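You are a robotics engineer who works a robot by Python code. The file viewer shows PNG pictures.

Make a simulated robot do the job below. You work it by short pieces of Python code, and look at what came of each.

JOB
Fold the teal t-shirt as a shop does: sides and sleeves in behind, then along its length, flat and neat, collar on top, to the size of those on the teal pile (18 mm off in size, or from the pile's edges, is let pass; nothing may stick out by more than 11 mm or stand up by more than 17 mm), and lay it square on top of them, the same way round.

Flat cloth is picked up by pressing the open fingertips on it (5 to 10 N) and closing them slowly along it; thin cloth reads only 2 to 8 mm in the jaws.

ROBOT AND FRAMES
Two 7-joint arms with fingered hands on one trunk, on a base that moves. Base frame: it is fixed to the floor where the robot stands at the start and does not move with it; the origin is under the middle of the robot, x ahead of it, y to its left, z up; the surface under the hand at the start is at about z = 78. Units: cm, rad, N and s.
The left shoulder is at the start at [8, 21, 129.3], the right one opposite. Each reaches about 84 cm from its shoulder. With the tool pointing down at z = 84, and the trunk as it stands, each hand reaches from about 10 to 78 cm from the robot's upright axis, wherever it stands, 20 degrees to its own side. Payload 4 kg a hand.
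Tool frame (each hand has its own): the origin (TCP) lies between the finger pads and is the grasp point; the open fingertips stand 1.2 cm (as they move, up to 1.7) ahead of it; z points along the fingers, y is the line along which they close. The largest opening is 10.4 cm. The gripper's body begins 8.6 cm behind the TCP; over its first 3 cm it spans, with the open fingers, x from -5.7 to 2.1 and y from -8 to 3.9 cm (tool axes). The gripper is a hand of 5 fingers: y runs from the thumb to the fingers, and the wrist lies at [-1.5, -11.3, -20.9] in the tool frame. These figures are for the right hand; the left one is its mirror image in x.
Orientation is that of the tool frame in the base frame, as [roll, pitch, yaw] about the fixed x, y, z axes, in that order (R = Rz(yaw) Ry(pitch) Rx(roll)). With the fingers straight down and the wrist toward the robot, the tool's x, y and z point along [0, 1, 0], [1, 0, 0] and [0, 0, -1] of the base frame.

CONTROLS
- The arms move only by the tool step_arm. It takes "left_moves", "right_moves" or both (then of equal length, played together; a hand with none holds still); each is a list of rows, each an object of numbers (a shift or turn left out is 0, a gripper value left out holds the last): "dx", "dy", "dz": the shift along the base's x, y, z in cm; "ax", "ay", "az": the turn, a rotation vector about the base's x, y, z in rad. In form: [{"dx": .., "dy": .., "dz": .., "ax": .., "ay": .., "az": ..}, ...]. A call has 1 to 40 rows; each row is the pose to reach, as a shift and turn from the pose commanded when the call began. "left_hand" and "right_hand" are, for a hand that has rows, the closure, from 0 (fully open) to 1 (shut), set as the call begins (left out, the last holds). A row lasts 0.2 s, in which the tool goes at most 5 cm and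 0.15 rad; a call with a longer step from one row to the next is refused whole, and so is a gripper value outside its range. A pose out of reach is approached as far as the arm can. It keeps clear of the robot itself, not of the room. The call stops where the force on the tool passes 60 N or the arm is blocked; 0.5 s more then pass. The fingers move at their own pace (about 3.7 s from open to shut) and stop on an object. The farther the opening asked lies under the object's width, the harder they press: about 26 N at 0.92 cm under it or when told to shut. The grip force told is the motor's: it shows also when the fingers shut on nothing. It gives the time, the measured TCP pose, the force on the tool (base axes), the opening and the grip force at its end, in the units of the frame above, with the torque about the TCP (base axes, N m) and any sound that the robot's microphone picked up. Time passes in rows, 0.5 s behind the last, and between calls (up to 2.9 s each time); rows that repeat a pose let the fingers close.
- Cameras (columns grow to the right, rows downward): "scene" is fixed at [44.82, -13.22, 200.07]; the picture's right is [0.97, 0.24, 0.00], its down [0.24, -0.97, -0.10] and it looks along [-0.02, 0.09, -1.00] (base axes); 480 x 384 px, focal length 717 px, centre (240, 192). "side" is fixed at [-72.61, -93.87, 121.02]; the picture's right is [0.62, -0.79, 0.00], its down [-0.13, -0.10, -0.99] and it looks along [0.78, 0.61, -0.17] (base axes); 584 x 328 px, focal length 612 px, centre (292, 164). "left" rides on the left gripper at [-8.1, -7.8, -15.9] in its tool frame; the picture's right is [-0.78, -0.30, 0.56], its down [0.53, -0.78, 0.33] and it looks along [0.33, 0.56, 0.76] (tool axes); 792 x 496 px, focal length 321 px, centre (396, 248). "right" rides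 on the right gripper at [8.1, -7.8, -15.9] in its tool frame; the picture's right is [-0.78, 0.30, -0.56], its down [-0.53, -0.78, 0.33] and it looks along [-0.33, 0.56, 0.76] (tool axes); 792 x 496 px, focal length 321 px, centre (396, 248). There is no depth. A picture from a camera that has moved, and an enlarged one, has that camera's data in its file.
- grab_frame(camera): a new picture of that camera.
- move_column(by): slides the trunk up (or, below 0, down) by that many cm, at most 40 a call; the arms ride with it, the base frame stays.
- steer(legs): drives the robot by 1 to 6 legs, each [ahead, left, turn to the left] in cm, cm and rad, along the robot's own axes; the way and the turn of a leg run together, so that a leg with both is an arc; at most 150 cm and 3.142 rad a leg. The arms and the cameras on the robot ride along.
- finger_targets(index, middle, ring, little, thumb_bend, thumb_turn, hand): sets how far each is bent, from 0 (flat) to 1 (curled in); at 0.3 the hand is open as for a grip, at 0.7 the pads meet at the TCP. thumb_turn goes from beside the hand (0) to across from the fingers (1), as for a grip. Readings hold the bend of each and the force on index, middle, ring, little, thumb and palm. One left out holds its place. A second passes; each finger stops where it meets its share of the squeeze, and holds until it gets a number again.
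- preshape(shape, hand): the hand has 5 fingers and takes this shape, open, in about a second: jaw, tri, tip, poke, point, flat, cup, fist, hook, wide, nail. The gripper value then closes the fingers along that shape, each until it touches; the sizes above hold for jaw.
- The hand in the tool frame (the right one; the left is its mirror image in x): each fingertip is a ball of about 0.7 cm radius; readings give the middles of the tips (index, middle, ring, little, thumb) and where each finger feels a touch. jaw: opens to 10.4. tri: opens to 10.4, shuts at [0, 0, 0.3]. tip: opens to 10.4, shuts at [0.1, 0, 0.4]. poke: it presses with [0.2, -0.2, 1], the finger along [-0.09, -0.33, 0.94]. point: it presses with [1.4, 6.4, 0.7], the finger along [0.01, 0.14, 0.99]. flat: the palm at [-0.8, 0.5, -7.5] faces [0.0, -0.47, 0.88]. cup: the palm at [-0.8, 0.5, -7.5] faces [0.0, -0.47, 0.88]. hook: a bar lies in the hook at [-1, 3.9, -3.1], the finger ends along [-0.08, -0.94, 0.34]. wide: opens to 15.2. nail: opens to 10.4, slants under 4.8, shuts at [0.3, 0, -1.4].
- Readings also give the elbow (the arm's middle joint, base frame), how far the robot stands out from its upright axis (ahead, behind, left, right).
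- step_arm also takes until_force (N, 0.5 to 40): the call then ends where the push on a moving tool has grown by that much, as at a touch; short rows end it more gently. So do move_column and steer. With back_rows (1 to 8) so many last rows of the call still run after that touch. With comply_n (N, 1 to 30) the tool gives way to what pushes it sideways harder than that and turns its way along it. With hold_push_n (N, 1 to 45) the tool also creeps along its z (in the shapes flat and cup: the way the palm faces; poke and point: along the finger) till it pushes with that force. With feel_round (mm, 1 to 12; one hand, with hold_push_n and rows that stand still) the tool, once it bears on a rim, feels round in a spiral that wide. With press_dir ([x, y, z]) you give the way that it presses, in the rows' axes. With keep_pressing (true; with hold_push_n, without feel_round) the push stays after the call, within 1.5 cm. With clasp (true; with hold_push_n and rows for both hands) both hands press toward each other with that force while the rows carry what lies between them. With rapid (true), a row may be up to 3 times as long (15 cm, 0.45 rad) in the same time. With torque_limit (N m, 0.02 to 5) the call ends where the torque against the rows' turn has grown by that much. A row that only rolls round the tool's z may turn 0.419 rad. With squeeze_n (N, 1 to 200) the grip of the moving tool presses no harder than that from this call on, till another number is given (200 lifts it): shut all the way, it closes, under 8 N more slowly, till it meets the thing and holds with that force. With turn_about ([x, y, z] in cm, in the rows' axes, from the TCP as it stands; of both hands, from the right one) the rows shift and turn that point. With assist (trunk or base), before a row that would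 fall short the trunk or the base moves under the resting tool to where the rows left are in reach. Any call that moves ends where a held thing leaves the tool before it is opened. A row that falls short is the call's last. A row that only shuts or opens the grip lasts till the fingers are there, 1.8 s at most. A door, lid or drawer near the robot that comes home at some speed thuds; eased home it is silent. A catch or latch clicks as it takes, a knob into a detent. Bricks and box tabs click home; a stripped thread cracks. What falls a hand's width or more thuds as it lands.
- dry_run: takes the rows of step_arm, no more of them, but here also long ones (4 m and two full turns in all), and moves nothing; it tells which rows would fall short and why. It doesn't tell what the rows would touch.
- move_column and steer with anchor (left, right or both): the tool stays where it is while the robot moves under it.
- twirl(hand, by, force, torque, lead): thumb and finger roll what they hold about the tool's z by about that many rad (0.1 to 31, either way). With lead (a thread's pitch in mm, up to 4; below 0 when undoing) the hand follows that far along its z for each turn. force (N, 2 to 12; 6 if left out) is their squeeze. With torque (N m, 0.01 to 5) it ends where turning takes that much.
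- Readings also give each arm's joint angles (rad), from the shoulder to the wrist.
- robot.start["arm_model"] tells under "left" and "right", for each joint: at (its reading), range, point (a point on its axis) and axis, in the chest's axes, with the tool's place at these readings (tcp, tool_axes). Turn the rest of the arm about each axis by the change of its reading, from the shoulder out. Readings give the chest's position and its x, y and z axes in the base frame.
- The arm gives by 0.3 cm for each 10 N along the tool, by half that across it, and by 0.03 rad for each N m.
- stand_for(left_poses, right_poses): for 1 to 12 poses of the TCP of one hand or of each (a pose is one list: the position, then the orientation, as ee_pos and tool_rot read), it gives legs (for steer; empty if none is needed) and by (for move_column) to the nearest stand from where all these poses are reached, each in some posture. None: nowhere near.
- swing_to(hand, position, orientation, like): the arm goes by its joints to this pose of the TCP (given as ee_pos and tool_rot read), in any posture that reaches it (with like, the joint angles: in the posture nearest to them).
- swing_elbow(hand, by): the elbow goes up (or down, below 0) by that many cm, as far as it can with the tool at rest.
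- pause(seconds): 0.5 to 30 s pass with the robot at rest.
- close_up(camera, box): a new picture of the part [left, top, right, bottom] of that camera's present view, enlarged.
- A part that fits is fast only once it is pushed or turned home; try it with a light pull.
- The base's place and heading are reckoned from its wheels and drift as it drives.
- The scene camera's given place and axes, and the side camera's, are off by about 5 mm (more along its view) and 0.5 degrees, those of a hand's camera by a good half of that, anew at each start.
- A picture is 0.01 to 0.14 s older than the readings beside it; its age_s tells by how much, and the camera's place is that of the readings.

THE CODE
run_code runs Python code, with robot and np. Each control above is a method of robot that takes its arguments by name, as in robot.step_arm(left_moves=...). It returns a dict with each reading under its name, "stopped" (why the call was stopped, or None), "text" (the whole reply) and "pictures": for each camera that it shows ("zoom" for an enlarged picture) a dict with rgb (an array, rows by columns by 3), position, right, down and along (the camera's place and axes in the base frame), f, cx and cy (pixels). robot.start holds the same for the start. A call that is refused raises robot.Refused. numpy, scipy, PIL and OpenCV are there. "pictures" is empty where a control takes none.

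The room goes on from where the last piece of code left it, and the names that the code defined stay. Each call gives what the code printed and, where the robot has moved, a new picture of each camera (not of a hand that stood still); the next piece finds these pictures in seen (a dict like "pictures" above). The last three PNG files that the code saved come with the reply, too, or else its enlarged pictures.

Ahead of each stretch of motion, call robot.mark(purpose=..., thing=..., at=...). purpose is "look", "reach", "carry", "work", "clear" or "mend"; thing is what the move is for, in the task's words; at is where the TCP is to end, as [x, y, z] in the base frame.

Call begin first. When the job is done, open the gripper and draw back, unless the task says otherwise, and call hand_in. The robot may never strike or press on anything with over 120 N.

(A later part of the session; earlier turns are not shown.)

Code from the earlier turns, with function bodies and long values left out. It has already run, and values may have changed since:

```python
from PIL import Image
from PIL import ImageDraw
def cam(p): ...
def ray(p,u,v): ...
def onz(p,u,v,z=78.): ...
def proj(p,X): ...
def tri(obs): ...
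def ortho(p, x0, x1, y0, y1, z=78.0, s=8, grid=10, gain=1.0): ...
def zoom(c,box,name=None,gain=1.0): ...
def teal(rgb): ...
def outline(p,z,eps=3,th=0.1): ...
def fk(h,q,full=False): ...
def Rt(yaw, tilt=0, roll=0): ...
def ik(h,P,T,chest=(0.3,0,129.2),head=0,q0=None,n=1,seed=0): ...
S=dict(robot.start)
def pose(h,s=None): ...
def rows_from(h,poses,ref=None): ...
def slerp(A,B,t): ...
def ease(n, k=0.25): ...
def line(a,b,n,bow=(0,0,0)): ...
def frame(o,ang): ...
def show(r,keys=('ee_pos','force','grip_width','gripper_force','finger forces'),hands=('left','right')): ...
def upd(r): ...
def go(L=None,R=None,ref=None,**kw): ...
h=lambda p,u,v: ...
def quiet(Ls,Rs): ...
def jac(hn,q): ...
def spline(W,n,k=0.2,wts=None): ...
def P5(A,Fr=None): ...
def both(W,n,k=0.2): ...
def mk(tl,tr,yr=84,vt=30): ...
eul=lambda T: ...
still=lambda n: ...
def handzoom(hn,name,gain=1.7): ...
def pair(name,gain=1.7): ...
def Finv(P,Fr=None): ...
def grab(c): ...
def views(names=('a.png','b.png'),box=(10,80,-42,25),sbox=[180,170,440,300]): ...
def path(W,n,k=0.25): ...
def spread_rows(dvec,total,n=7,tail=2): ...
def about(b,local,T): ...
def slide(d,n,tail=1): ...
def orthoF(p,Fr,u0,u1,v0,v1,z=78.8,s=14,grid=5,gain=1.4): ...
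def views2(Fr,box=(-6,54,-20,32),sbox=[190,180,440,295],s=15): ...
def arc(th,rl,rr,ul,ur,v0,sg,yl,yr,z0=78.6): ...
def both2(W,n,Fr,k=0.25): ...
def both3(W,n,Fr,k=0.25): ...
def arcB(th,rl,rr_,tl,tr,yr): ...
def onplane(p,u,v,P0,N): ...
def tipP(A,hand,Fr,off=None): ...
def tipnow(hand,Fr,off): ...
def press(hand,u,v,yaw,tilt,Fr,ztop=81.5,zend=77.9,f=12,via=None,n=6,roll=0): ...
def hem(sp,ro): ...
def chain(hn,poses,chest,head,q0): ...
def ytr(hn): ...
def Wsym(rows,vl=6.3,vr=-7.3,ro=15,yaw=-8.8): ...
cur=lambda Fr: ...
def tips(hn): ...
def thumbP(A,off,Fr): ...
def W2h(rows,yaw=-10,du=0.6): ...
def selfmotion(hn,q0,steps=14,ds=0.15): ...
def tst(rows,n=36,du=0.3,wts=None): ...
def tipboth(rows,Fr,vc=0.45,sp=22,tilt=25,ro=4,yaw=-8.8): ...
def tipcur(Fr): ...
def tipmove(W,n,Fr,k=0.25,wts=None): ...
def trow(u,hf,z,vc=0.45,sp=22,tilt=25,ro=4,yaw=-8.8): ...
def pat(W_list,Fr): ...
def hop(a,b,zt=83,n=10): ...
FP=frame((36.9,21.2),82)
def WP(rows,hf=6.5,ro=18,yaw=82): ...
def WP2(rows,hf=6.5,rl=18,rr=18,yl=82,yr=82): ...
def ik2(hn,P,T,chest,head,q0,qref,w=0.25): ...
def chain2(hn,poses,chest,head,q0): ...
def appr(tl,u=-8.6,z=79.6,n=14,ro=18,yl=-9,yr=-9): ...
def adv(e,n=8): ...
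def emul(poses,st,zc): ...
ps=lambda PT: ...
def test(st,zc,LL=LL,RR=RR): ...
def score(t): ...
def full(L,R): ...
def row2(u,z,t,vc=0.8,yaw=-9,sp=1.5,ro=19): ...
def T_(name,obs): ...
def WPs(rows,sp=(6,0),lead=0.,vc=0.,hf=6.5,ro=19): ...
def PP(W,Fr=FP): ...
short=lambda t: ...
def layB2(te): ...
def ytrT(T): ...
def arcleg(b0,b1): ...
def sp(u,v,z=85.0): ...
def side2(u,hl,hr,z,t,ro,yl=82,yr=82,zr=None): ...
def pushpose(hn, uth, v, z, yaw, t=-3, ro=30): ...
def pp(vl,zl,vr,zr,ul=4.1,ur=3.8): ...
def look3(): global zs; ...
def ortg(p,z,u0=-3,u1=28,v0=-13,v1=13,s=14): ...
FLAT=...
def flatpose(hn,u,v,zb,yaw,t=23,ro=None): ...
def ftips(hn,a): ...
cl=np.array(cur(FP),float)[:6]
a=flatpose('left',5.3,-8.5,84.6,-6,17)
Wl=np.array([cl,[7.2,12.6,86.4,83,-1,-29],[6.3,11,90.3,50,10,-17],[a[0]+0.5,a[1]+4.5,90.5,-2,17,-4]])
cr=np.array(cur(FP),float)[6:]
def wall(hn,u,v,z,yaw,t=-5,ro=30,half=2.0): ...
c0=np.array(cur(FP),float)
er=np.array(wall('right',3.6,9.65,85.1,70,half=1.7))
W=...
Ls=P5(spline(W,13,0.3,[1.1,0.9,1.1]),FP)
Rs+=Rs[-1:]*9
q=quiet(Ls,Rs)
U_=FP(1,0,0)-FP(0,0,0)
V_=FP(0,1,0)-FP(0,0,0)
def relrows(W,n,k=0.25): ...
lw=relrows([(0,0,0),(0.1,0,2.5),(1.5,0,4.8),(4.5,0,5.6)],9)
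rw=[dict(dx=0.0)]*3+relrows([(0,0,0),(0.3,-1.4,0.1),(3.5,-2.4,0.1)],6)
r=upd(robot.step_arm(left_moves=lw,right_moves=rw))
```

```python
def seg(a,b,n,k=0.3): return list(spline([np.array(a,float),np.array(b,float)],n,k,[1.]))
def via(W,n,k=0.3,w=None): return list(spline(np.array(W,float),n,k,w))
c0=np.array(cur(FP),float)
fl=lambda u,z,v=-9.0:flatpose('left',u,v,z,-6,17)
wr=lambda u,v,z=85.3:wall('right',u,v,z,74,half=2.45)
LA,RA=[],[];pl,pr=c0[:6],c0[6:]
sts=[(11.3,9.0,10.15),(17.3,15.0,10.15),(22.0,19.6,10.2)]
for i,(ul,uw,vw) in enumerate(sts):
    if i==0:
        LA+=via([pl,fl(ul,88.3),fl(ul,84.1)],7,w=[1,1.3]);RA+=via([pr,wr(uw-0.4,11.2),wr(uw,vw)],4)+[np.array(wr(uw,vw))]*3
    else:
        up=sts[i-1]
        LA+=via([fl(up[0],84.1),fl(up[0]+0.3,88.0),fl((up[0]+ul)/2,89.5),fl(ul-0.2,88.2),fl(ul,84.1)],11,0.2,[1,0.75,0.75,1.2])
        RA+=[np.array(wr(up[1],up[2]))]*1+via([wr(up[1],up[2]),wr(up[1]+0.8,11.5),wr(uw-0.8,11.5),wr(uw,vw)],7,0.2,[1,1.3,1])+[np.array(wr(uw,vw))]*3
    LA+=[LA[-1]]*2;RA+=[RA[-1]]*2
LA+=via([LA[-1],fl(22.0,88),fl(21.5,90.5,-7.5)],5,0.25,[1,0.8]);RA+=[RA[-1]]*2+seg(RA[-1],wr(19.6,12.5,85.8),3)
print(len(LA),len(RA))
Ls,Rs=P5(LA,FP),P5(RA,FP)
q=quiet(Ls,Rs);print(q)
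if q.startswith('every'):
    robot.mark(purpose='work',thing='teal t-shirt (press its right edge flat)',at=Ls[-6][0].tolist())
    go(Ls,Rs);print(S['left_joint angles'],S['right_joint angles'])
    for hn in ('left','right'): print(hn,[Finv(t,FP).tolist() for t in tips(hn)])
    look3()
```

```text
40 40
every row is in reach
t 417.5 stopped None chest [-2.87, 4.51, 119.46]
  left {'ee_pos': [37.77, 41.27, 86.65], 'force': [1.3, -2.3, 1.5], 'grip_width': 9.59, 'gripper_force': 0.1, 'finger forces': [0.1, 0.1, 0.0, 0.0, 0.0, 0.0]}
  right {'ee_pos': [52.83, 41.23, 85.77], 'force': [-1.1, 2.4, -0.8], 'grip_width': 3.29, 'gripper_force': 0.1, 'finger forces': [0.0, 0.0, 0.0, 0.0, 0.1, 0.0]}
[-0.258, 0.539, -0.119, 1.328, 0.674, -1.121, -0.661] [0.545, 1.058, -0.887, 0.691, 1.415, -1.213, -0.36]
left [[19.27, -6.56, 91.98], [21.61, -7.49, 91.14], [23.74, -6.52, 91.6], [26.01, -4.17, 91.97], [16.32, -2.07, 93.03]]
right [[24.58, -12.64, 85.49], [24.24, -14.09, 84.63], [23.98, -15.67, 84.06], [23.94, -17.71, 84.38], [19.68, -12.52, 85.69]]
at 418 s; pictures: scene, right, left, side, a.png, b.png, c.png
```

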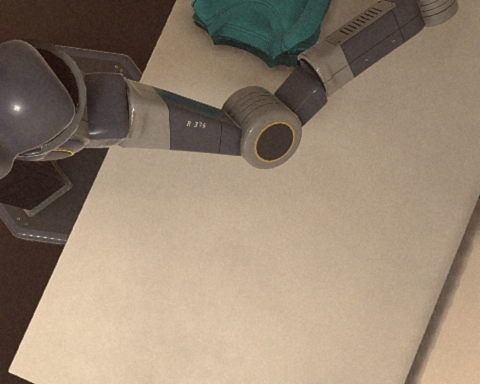

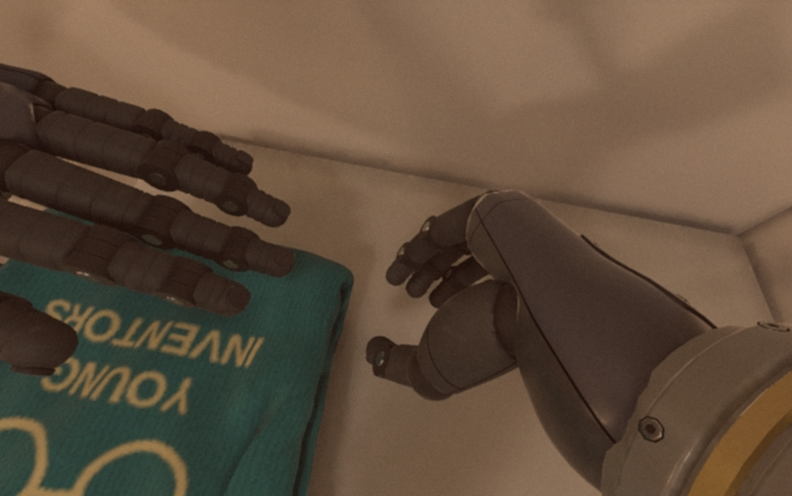

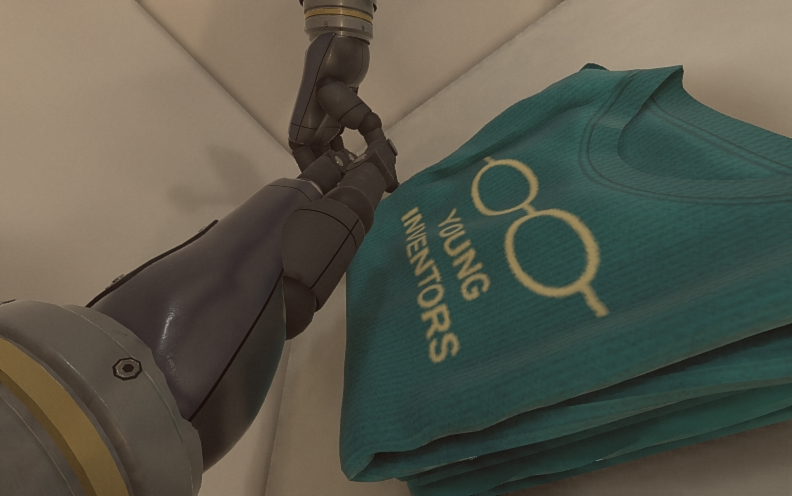

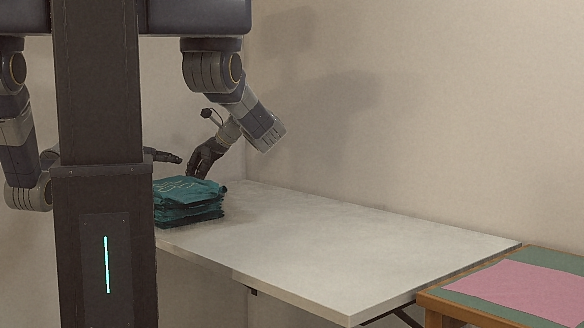

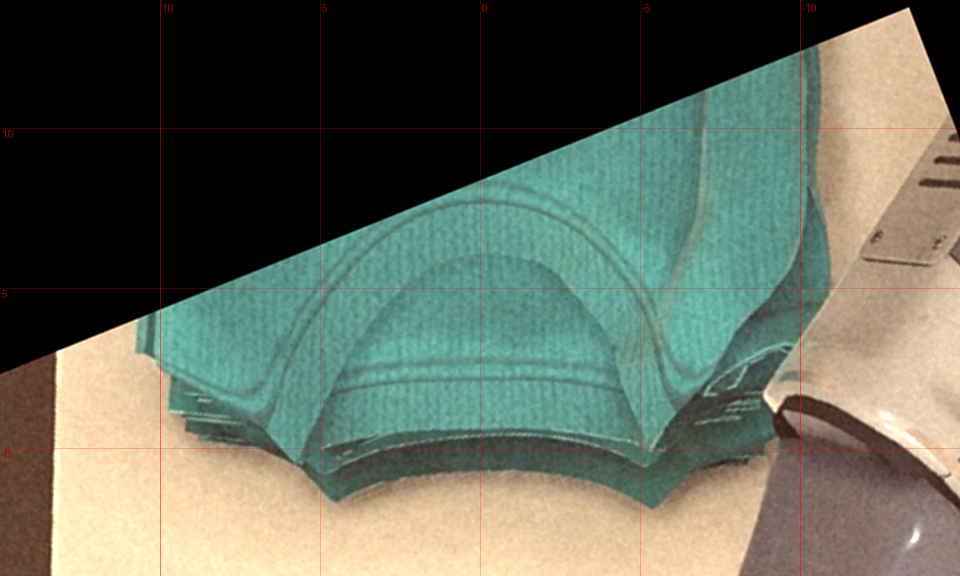

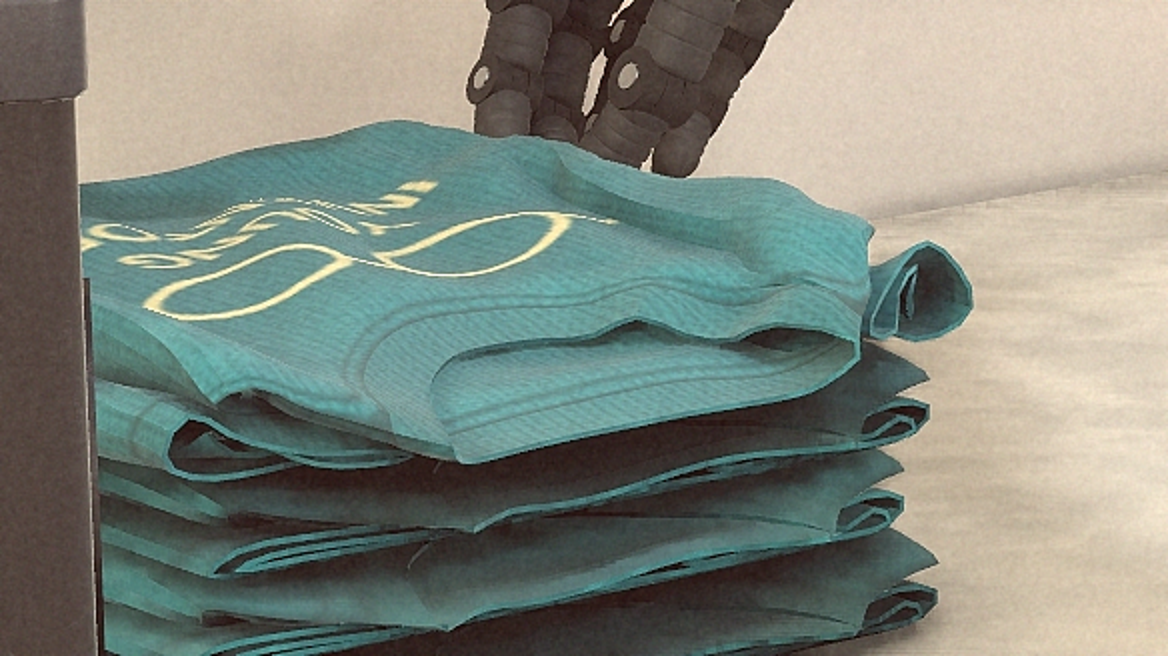

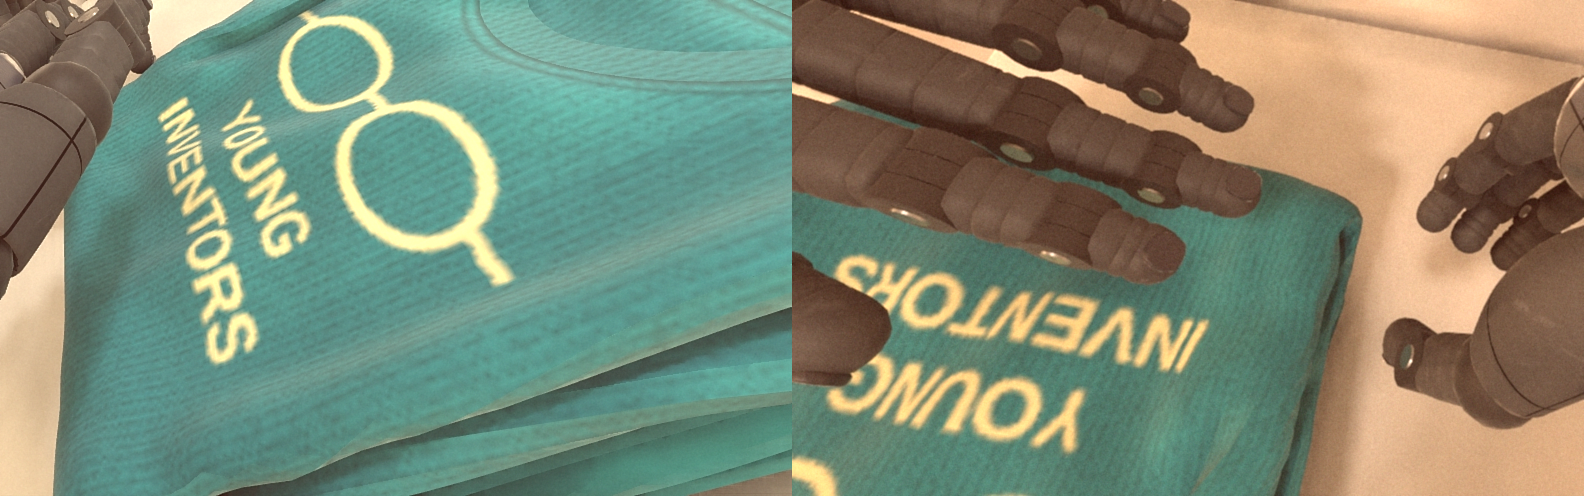

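```python
def mask(p):
    im=p['rgb'].astype(int);return ((im[...,1]-im[...,0])>10)&(im[...,2]>im[...,0])
def silh(p,v,off=(0,0),step=12):
    m=mask(p);out=[]
    for x in range(4,m.shape[1],step):
        ys=np.nonzero(m[:-2,x]&m[1:-1,x]&m[2:,x])[0]
        if len(ys):
            X=Finv(onplane(p,x+.5+off[0],ys[0]+off[1],FP(0,v,0),V_),FP);out.append((X[0],X[2]))
    return np.array(out)
zs=zoom('side',[150,150,240,220]);k=zs['f']/612
im=Image.fromarray(np.clip(zs['rgb']*1.7,0,255).astype(np.uint8)).resize((1168,656),Image.BICUBIC);D=ImageDraw.Draw(im)
SO=np.array([-3.1,-0.3])*k
for hn in ('left','right'):
    for t in tips(hn):
        x,y=(proj(zs,t)+SO)*2;rr=0.7*zs['f']/np.linalg.norm(t-np.array(zs['position']))*2;D.ellipse([x-rr,y-rr,x+rr,y+rr],outline=(255,255,0))
im.save('a.png')
for v in (-7.3,-9):
    s_=silh(zs,v,-SO);print('side',v,[(round(a,1),round(b,1)) for a,b in s_ if -1<a<27])
pl_=zoom('left',[330,40,792,330])
for v in (-7.3,-9):
    s_=silh(pl_,v,step=22);print('left',v,[(round(a,1),round(b,1)) for a,b in s_ if -1<a<27])
orthoF(zoom('right',[130,200,430,496]),FP,8,28,-14,0,z=85.5,s=40,gain=2.2,grid=1).save('b.png')
print(Finv(grab('right')['position'],FP),Finv(grab('left')['position'],FP))
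```

```text
side -7.3 [(np.float64(26.8), np.float64(85.9)), (np.float64(25.4), np.float64(86.2)), (np.float64(24.0), np.float64(86.6)), (np.float64(22.6), np.float64(87.0)), (np.float64(21.3), np.float64(87.3)), (np.float64(19.9), np.float64(87.4)), (np.float64(18.6), np.float64(87.4)), (np.float64(17.3), np.float64(87.4)), (np.float64(16.0), np.float64(87.7)), (np.float64(14.7), np.float64(87.7)), (np.float64(13.5), np.float64(87.6)), (np.float64(12.2), np.float64(87.6)), (np.float64(11.0), np.float64(87.5)), (np.float64(9.8), np.float64(87.5)), (np.float64(8.5), np.float64(87.7)), (np.float64(7.3), np.float64(87.8)), (np.float64(6.1), np.float64(88.0)), (np.float64(5.0), np.float64(87.9)), (np.float64(3.8), np.float64(87.6)), (np.float64(2.7), np.float64(87.6)), (np.float64(1.5), np.float64(86.8)), (np.float64(0.4), np.float64(87.4)), (np.float64(-0.7), np.float64(87.2))]
side -9 [(np.float64(26.6), np.float64(86.0)), (np.float64(25.2), np.float64(86.4)), (np.float64(23.8), np.float64(86.8)), (np.float64(22.5), np.float64(86.8)), (np.float64(21.1), np.float64(86.9)), (np.float64(19.8), np.float64(86.9)), (np.float64(18.5), np.float64(87.1)), (np.float64(17.2), np.float64(87.2)), (np.float64(15.9), np.float64(87.1)), (np.float64(14.6), np.float64(87.0)), (np.float64(13.4), np.float64(86.9)), (np.float64(12.1), np.float64(86.9)), (np.float64(10.9), np.float64(87.1)), (np.float64(9.7), np.float64(87.3)), (np.float64(8.4), np.float64(87.4)), (np.float64(7.3), np.float64(87.4)), (np.float64(6.1), np.float64(87.1)), (np.float64(4.9), np.float64(87.0)), (np.float64(3.8), np.float64(86.2)), (np.float64(2.6), np.float64(86.8)), (np.float64(1.5), np.float64(86.7))]
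left -7.3 [(np.float64(24.0), np.float64(85.4)), (np.float64(21.7), np.float64(86.6)), (np.float64(19.1), np.float64(88.2)), (np.float64(17.8), np.float64(88.4)), (np.float64(16.6), np.float64(88.5)), (np.float64(15.4), np.float64(88.4)), (np.float64(14.4), np.float64(88.3)), (np.float64(13.4), np.float64(88.2)), (np.float64(12.2), np.float64(88.3)), (np.float64(11.2), np.float64(88.5)), (np.float64(10.1), np.float64(88.7)), (np.float64(9.1), np.float64(88.7)), (np.float64(8.2), np.float64(88.8)), (np.float64(7.3), np.float64(88.7)), (np.float64(6.5), np.float64(88.5)), (np.float64(5.6), np.float64(88.4)), (np.float64(4.8), np.float64(88.3)), (np.float64(4.0), np.float64(88.2)), (np.float64(3.2), np.float64(88.2)), (np.float64(2.5), np.float64(87.5)), (np.float64(1.9), np.float64(86.8)), (np.float64(1.1), np.float64(86.2)), (np.float64(0.4), np.float64(85.8)), (np.float64(-0.3), np.float64(85.3))]
left -9 [(np.float64(24.9), np.float64(84.2)), (np.float64(22.4), np.float64(85.5)), (np.float64(19.6), np.float64(87.3)), (np.float64(18.2), np.float64(87.4)), (np.float64(16.9), np.float64(87.6)), (np.float64(15.7), np.float64(87.5)), (np.float64(14.6), np.float64(87.4)), (np.float64(13.4), np.float64(87.3)), (np.float64(12.2), np.float64(87.4)), (np.float64(11.1), np.float64(87.5)), (np.float64(9.9), np.float64(87.8)), (np.float64(8.8), np.float64(87.8)), (np.float64(7.8), np.float64(87.9)), (np.float64(6.9), np.float64(87.8)), (np.float64(6.0), np.float64(87.6)), (np.float64(5.1), np.float64(87.5)), (np.float64(4.2), np.float64(87.4)), (np.float64(3.3), np.float64(87.2)), (np.float64(2.4), np.float64(87.3)), (np.float64(1.7), np.float64(86.5)), (np.float64(1.0), np.float64(85.7)), (np.float64(0.2), np.float64(85.2)), (np.float64(-0.6), np.float64(84.7))]
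[ 15.8  -13.05 104.2 ] [ 12.46  13.95 100.04]
at 418 s; pictures: a.png, b.png
```

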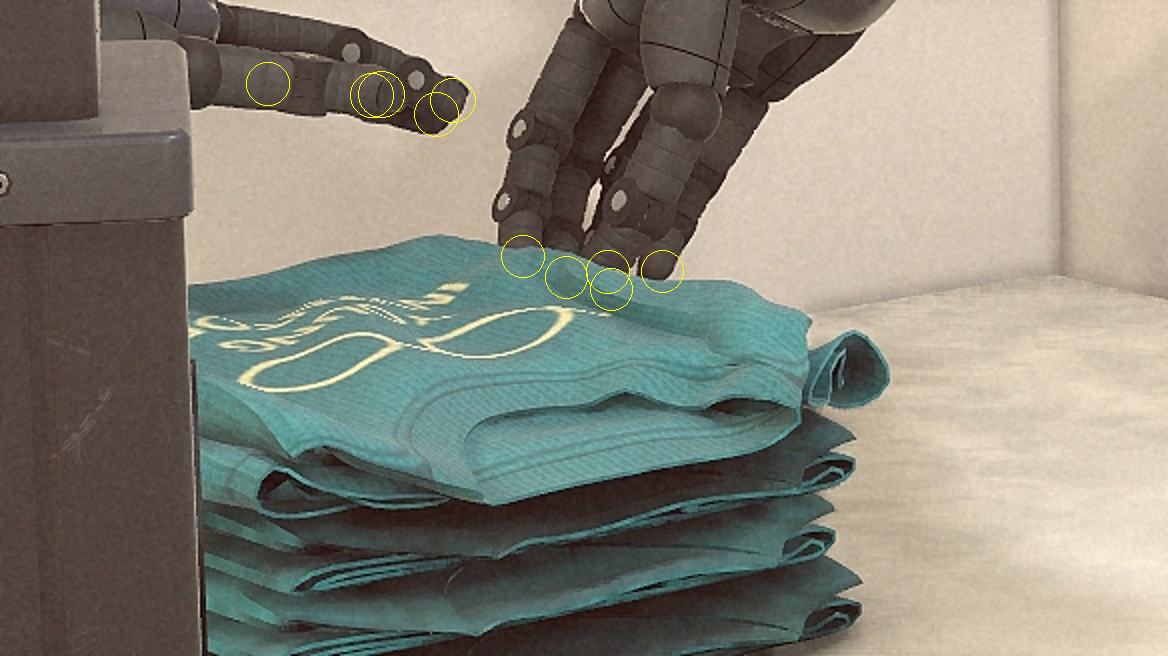

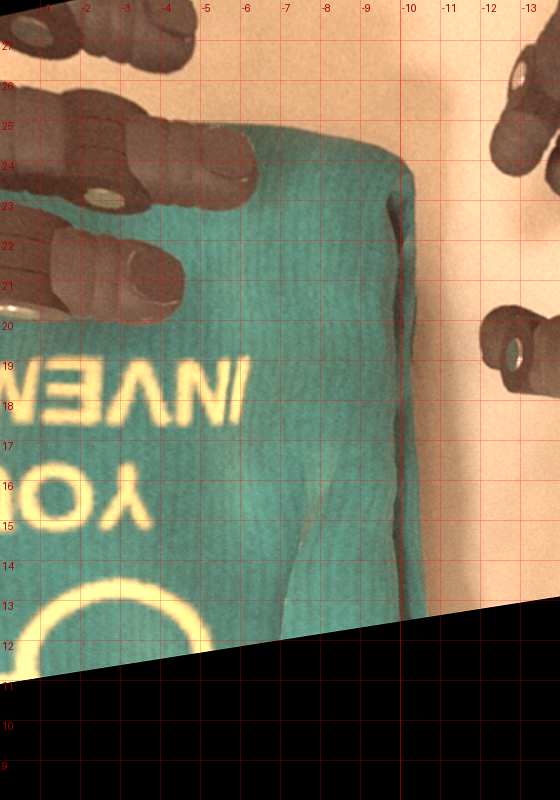

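```python
c0=np.array(cur(FP),float)
wc=lambda u,v,z=85.2:wall('right',u,v,z,66,half=2.45)
f2=lambda u,v,z:flatpose('left',u,v,z,18,17)
print(ftips('left',f2(5.8,-8.9,85)));a=wc(3.1,9.1);print([Finv(FP(*a[:3])+Rt(*a[3:])@np.array(t),FP).tolist() for t in S['right_fingertips']])
RA=via([c0[6:],wr(10,13.0,85.8),wc(2.3,12.9,85.4)],11,0.3)+via([wc(2.3,12.9,85.4),wc(2.6,11.0,85.25),wc(3.1,9.15,85.2)],8,0.3)
LA=via([c0[:6],flatpose('left',13,-7,91,6,17),f2(5.8,-7.8,89.5)],14,0.3);LA+=[LA[-1]]*(len(RA)-len(LA))
Ls,Rs=P5(LA,FP),P5(RA,FP)
q=quiet(Ls,Rs);print(q)
if q.startswith('every'):
    robot.mark(purpose='work',thing='teal t-shirt (tuck the right hem corner in)',at=Rs[-1][0].tolist())
    go(Ls,Rs);print(S['left_joint angles'],S['right_joint angles'])
    for hn in ('left','right'): print(hn,[Finv(t,FP).tolist() for t in tips(hn)])
    look3();zoom('side',[200,172,240,202],'b.png',1.8)
```

```text
[[3.4, -8.9, 86.1], [5.8, -8.9, 85.7], [7.2, -7.0, 85.5], [8.2, -3.9, 85.9], [-1.6, -6.2, 87.4]]
[[7.98, -9.92, 84.97], [7.44, -11.31, 84.12], [6.98, -12.84, 83.54], [6.66, -14.85, 83.87], [3.14, -9.13, 85.16]]
every row is in reach
t 421.6 stopped None chest [-2.91, 4.37, 119.42]
  left {'ee_pos': [36.92, 21.76, 85.71], 'force': [0.9, -0.4, 0.1], 'grip_width': 9.59, 'gripper_force': 0.1, 'finger forces': [0.0, 0.0, 0.0, 0.1, 0.1, 0.1]}
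  right {'ee_pos': [47.54, 25.16, 85.25], 'force': [1.4, 1.9, 1.3], 'grip_width': 3.29, 'gripper_force': 0.2, 'finger forces': [0.0, 0.0, 0.0, 0.0, 0.0, 0.0]}
[-0.785, 0.312, -0.291, 1.62, -0.319, -1.058, 0.567] [1.208, 0.661, -1.054, 1.48, 1.196, -1.389, -0.157]
left [[3.35, -8.02, 91.01], [5.86, -7.91, 90.17], [7.42, -6.16, 90.63], [8.54, -3.1, 91.01], [-1.17, -5.11, 92.08]]
right [[7.96, -9.98, 84.98], [7.42, -11.37, 84.12], [6.96, -12.9, 83.54], [6.64, -14.91, 83.87], [3.11, -9.2, 85.16]]
at 422 s; pictures: scene, right, left, side, a.png, c.png, b.png
```

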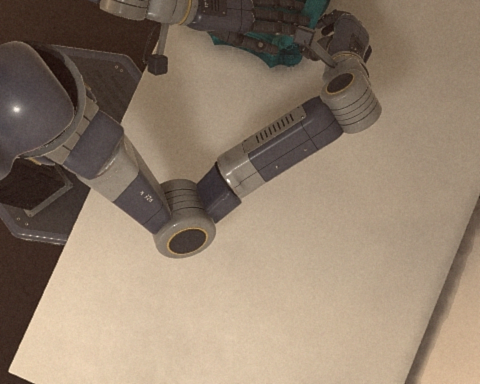

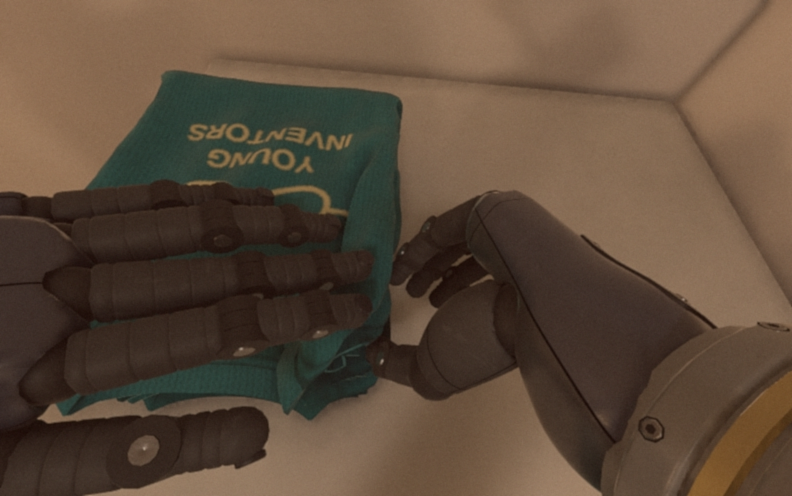

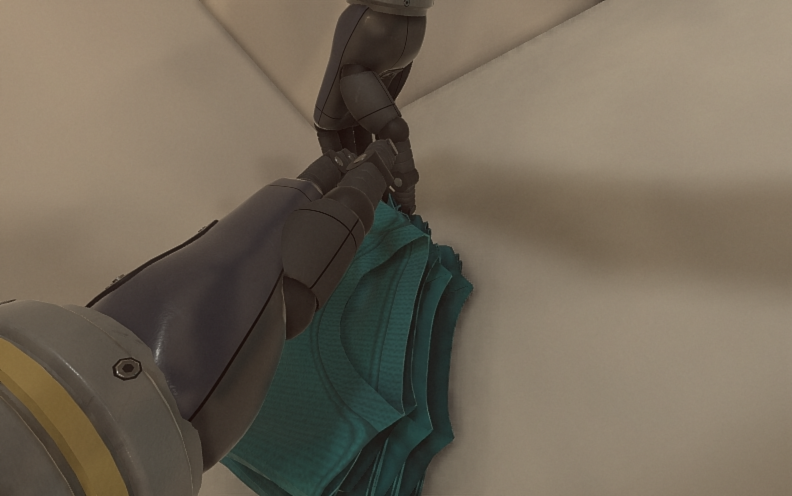

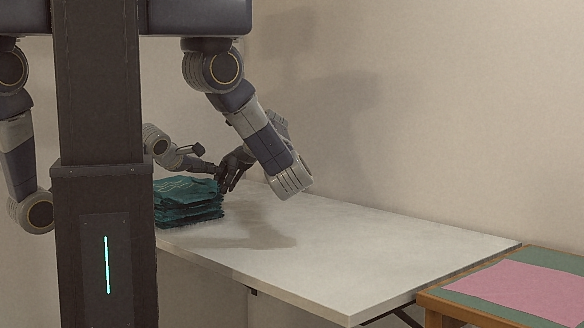

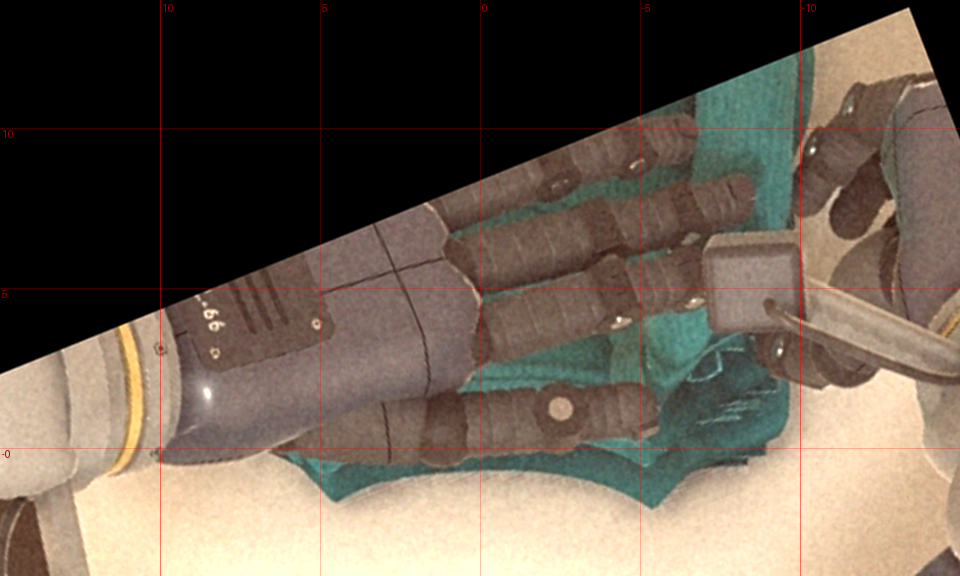

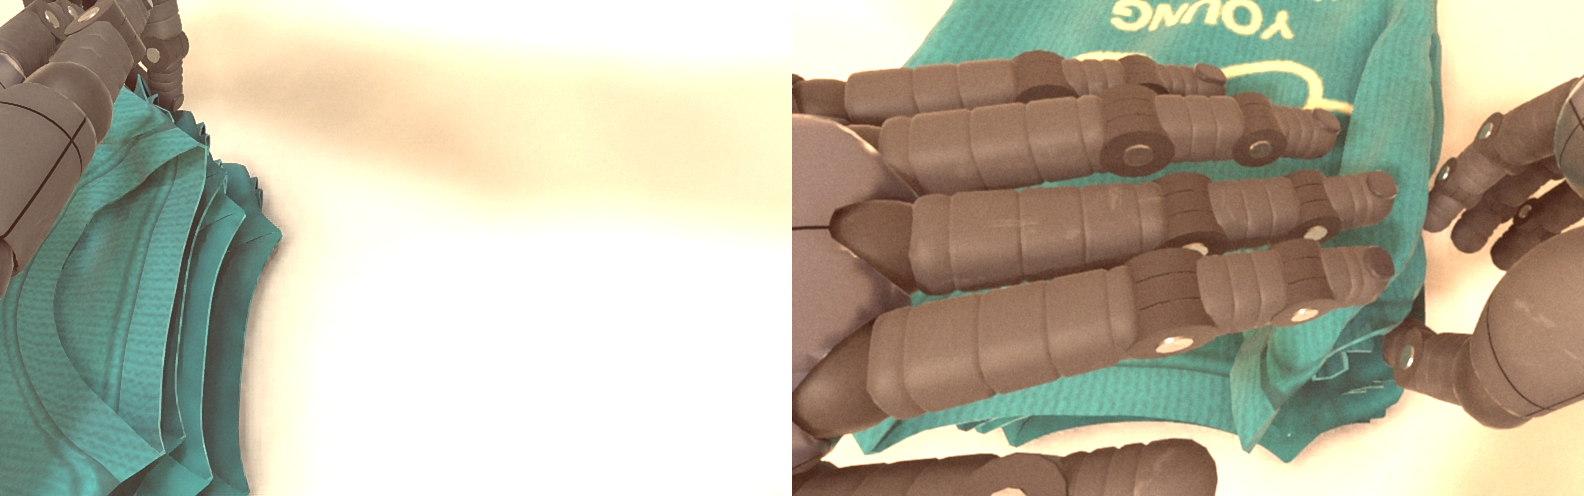

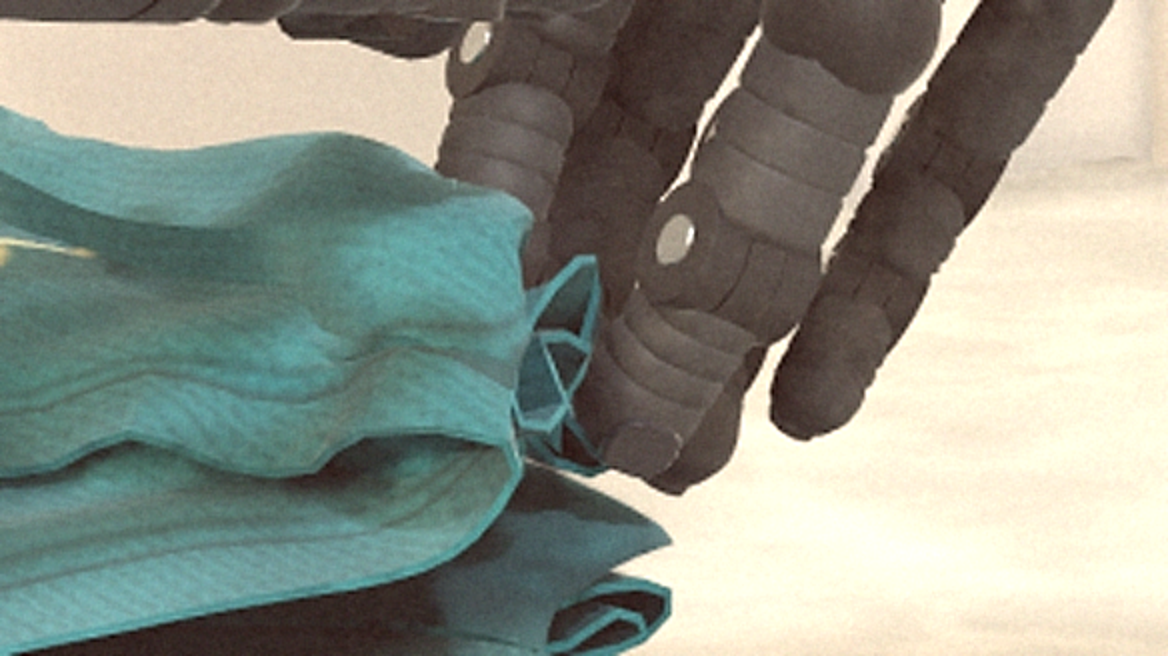

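```python
FLAT['left']=np.array(S['left_fingertips']);print(FLAT['left'].tolist())
c0=np.array(cur(FP),float)
LA=via([c0[:6],f2(3.8,-8.3,87.8),f2(3.7,-8.4,86.2),f2(3.7,-8.45,83.9)],10,0.25,[1.2,0.8,1.2]);LA+=[LA[-1]]*3
RA=[c0[6:]]*5+seg(c0[6:],wc(3.0,9.95,85.2),5,0.2);RA+=[RA[-1]]*3
LA+=via([LA[-1],f2(3.9,-8.6,86.3),f2(4.4,-9.0,86.3),f2(4.5,-9.05,83.9)],8,0.2,[1,0.4,1]);LA+=[LA[-1]]*2
RA+=[RA[-1]]*2+seg(RA[-1],wc(3.0,10.1,85.2),3,0.2);RA+=[RA[-1]]*5
LA+=via([LA[-1],f2(4.7,-9.0,87.6),f2(6.3,-8.8,87.6),f2(6.5,-8.8,83.9)],9,0.2,[1,0.45,1]);LA+=[LA[-1]]*2
RA+=[RA[-1]]*11
LA+=via([LA[-1],f2(6.5,-8.6,88),f2(7.5,-5.5,91)],6,0.25,[1,1])
RA+=[RA[-1]]*2+seg(RA[-1],wc(3.2,13.0,86.0),4,0.3)
print(len(LA),len(RA))
Ls,Rs=P5(LA,FP),P5(RA,FP)
q=quiet(Ls,Rs);print(q)
if q.startswith('every'):
    robot.mark(purpose='work',thing='teal t-shirt (crease the tucked right hem corner)',at=Ls[10][0].tolist())
    go(Ls,Rs);print(S['left_joint angles'],S['right_joint angles'])
    for hn in ('left','right'): print(hn,[Finv(t,FP).tolist() for t in tips(hn)])
    look3()
```

```text
[[-1.2, 9.66, -2.51], [1.18, 10.38, -1.58], [3.29, 9.66, -2.43], [5.56, 7.6, -3.62], [-4.15, 5.58, -4.67]]
Traceback (most recent call last):
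  File "code183", line 9, in <module>
    LA+=via([LA[-1],f2(6.5,-8.6,88),f2(7.5,-5.5,91)],6,0.25,[1,1])
        ~~~^^^^^^^^^^^^^^^^^^^^^^^^^^^^^^^^^^^^^^^^^^^^^^^^^^^^^^^
  File "code180", line 2, in via
    def via(W,n,k=0.3,w=None): return list(spline(np.array(W,float),n,k,w))
                                           ~~~~~~^^^^^^^^^^^^^^^^^^^^^^^^^
  File "code14", line 5, in spline
    s=np.r_[0,np.cumsum(wts if wts is not None else np.linalg.norm(np.diff(W[:,:3],axis=0),axis=1))];s/=s[-1]
                                                                                                     ^^^^^^^^
numpy._core._exceptions._UFuncOutputCastingError: Cannot cast ufunc 'divide' output from dtype('float64') to dtype('int64') with casting rule 'same_kind'
at 422 s; pictures: none, as the robot has not moved
```

```python
def via(W,n,k=0.3,w=None): return list(spline(np.array(W,float),n,k,None if w is None else np.array(w,float)))
c0=np.array(cur(FP),float)
LA=via([c0[:6],f2(3.8,-8.3,87.8),f2(3.7,-8.4,86.2),f2(3.7,-8.45,83.9)],10,0.25,[1.2,0.8,1.2]);LA+=[LA[-1]]*3
RA=[c0[6:]]*5+seg(c0[6:],wc(3.0,9.95,85.2),5,0.2);RA+=[RA[-1]]*3
LA+=via([LA[-1],f2(3.9,-8.6,86.3),f2(4.4,-9.0,86.3),f2(4.5,-9.05,83.9)],8,0.2,[1,0.4,1]);LA+=[LA[-1]]*2
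RA+=[RA[-1]]*2+seg(RA[-1],wc(3.0,10.1,85.2),3,0.2);RA+=[RA[-1]]*5
LA+=via([LA[-1],f2(4.7,-9.0,87.6),f2(6.3,-8.8,87.6),f2(6.5,-8.8,83.9)],9,0.2,[1,0.45,1]);LA+=[LA[-1]]*2
RA+=[RA[-1]]*11
LA+=via([LA[-1],f2(6.5,-8.6,88),f2(7.5,-5.5,91)],6,0.25,[1,1])
RA+=[RA[-1]]*2+seg(RA[-1],wc(3.2,13.0,86.0),4,0.3)
print(len(LA),len(RA))
Ls,Rs=P5(LA,FP),P5(RA,FP)
q=quiet(Ls,Rs);print(q)
if q.startswith('every'):
    robot.mark(purpose='work',thing='teal t-shirt (crease the tucked right hem corner)',at=Ls[10][0].tolist())
    go(Ls,Rs);print(S['left_joint angles'],S['right_joint angles'])
    for hn in ('left','right'): print(hn,[Finv(t,FP).tolist() for t in tips(hn)])
    look3()
```

```text
40 40
every row is in reach
t 430.1 stopped None chest [-2.91, 4.38, 119.46]
  left {'ee_pos': [34.74, 23.65, 87.22], 'force': [0.8, 0.1, -0.7], 'grip_width': 9.59, 'gripper_force': 0.1, 'finger forces': [0.0, 0.1, 0.1, 0.0, 0.1, 0.0]}
  right {'ee_pos': [51.33, 24.77, 86.12], 'force': [0.3, 1.2, 0.7], 'grip_width': 3.38, 'gripper_force': 0.1, 'finger forces': [0.0, 0.1, 0.1, 0.1, 0.1, 0.1]}
[-0.731, 0.258, -0.283, 1.737, -0.272, -1.1, 0.482] [1.155, 0.766, -1.011, 1.34, 1.279, -1.388, -0.216]
left [[4.86, -5.58, 92.4], [7.38, -5.63, 92.08], [9.09, -3.89, 92.16], [10.11, -0.68, 92.52], [0.4, -2.68, 93.59]]
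right [[8.1, -13.79, 85.85], [7.56, -15.18, 84.99], [7.1, -16.71, 84.41], [6.78, -18.72, 84.74], [3.14, -12.96, 85.97]]
at 430 s; pictures: scene, right, left, side, a.png, b.png, c.png
```

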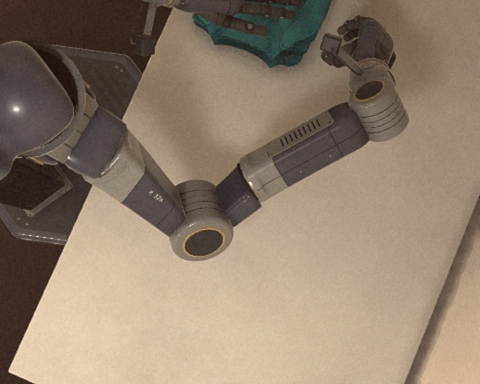

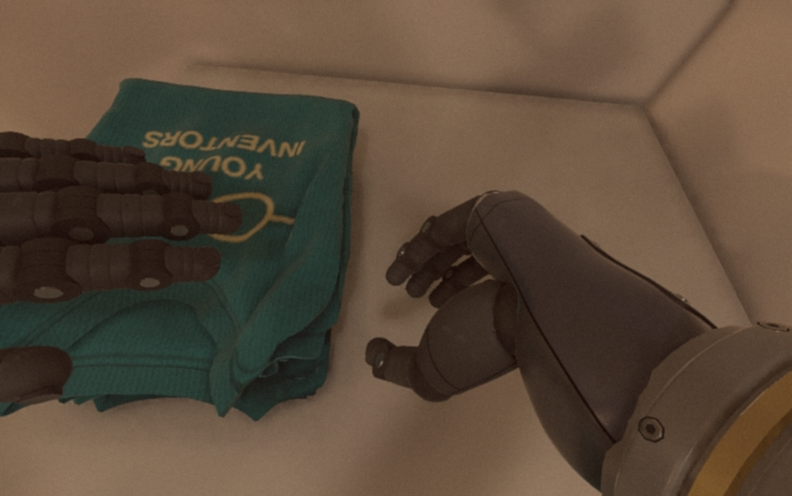

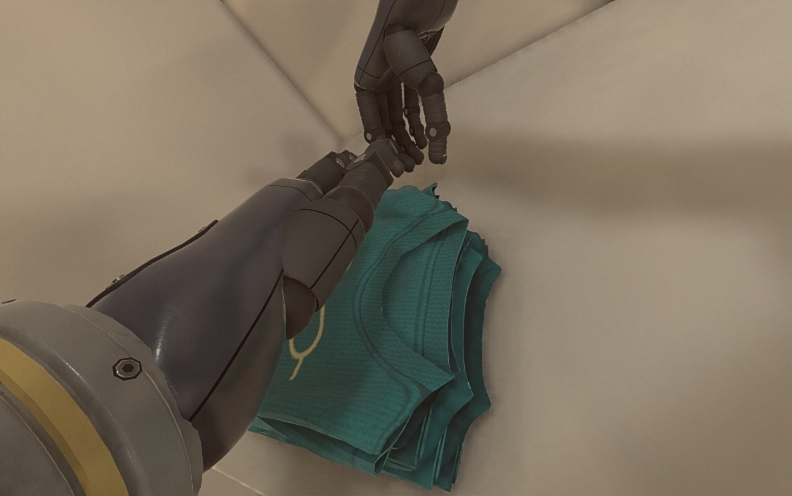

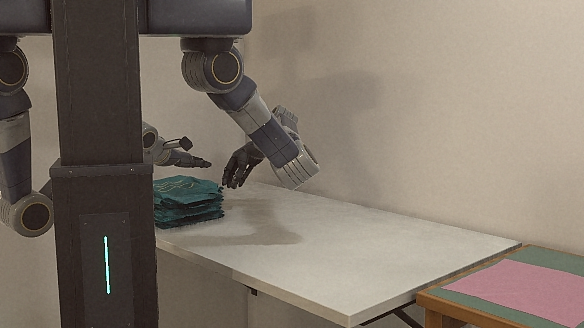

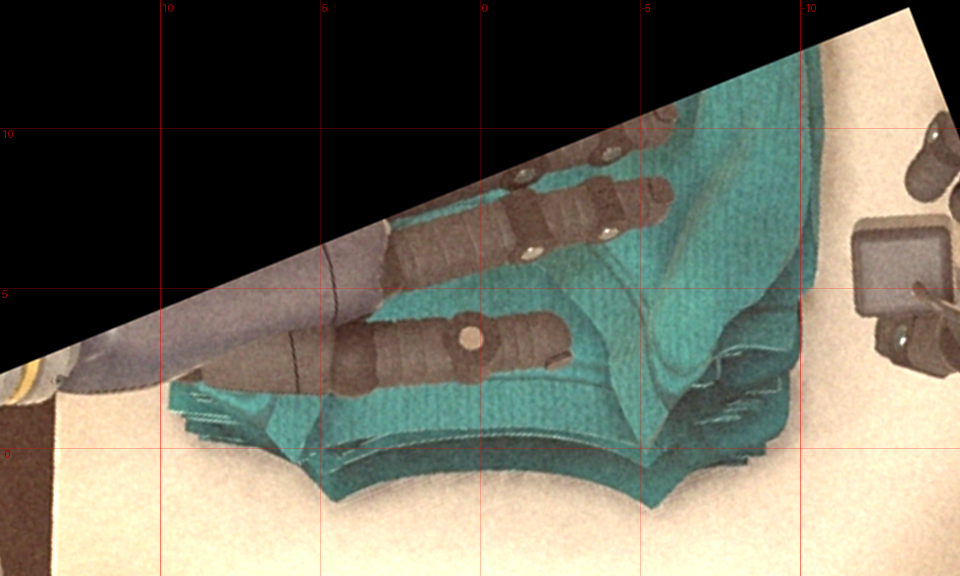

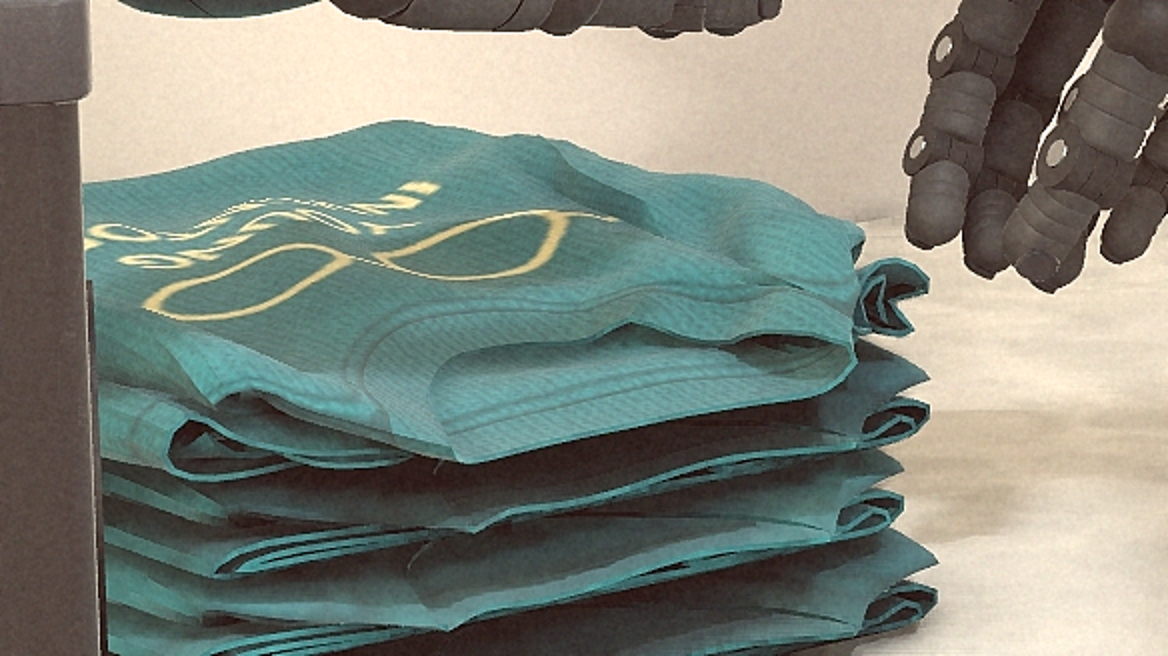

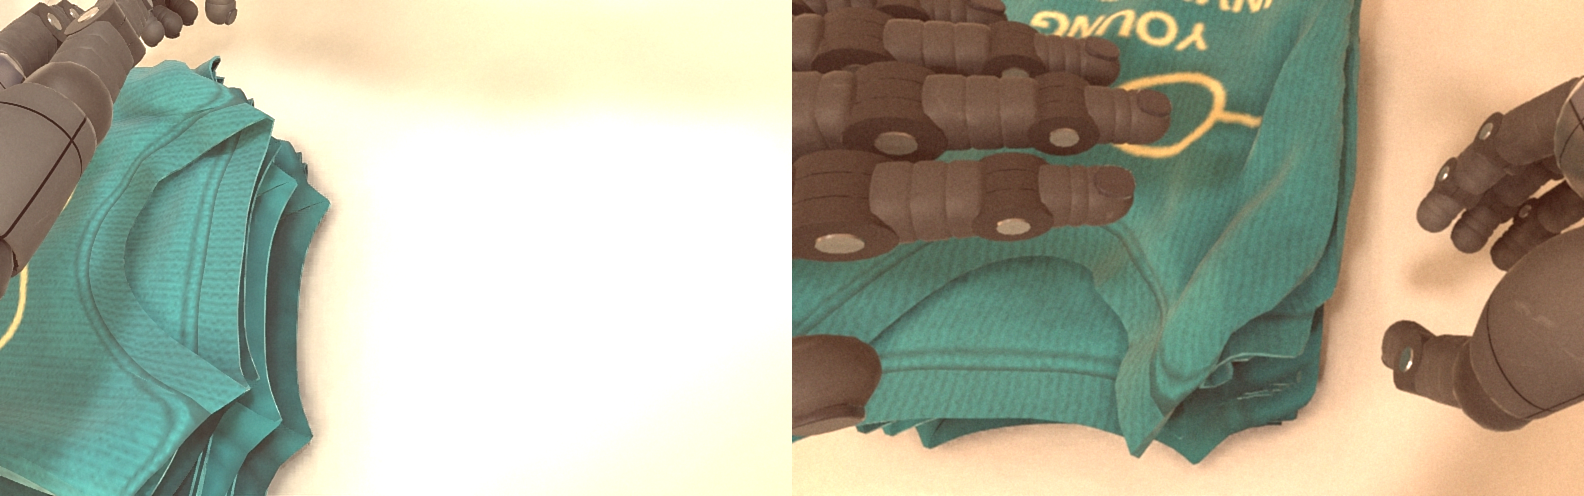

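```python
zr=zoom('right',[190,270,370,430],'a.png',2.2)
zsc=zoom('scene',[260,0,340,75])
orthoF(zsc,FP,-2,13,-13,-2,z=86,s=60,gain=2.0,grid=1).save('b.png')
zoom('side',[200,172,240,202],'c.png',1.8)
```

```text
at 430 s; pictures: a.png, b.png, c.png
```

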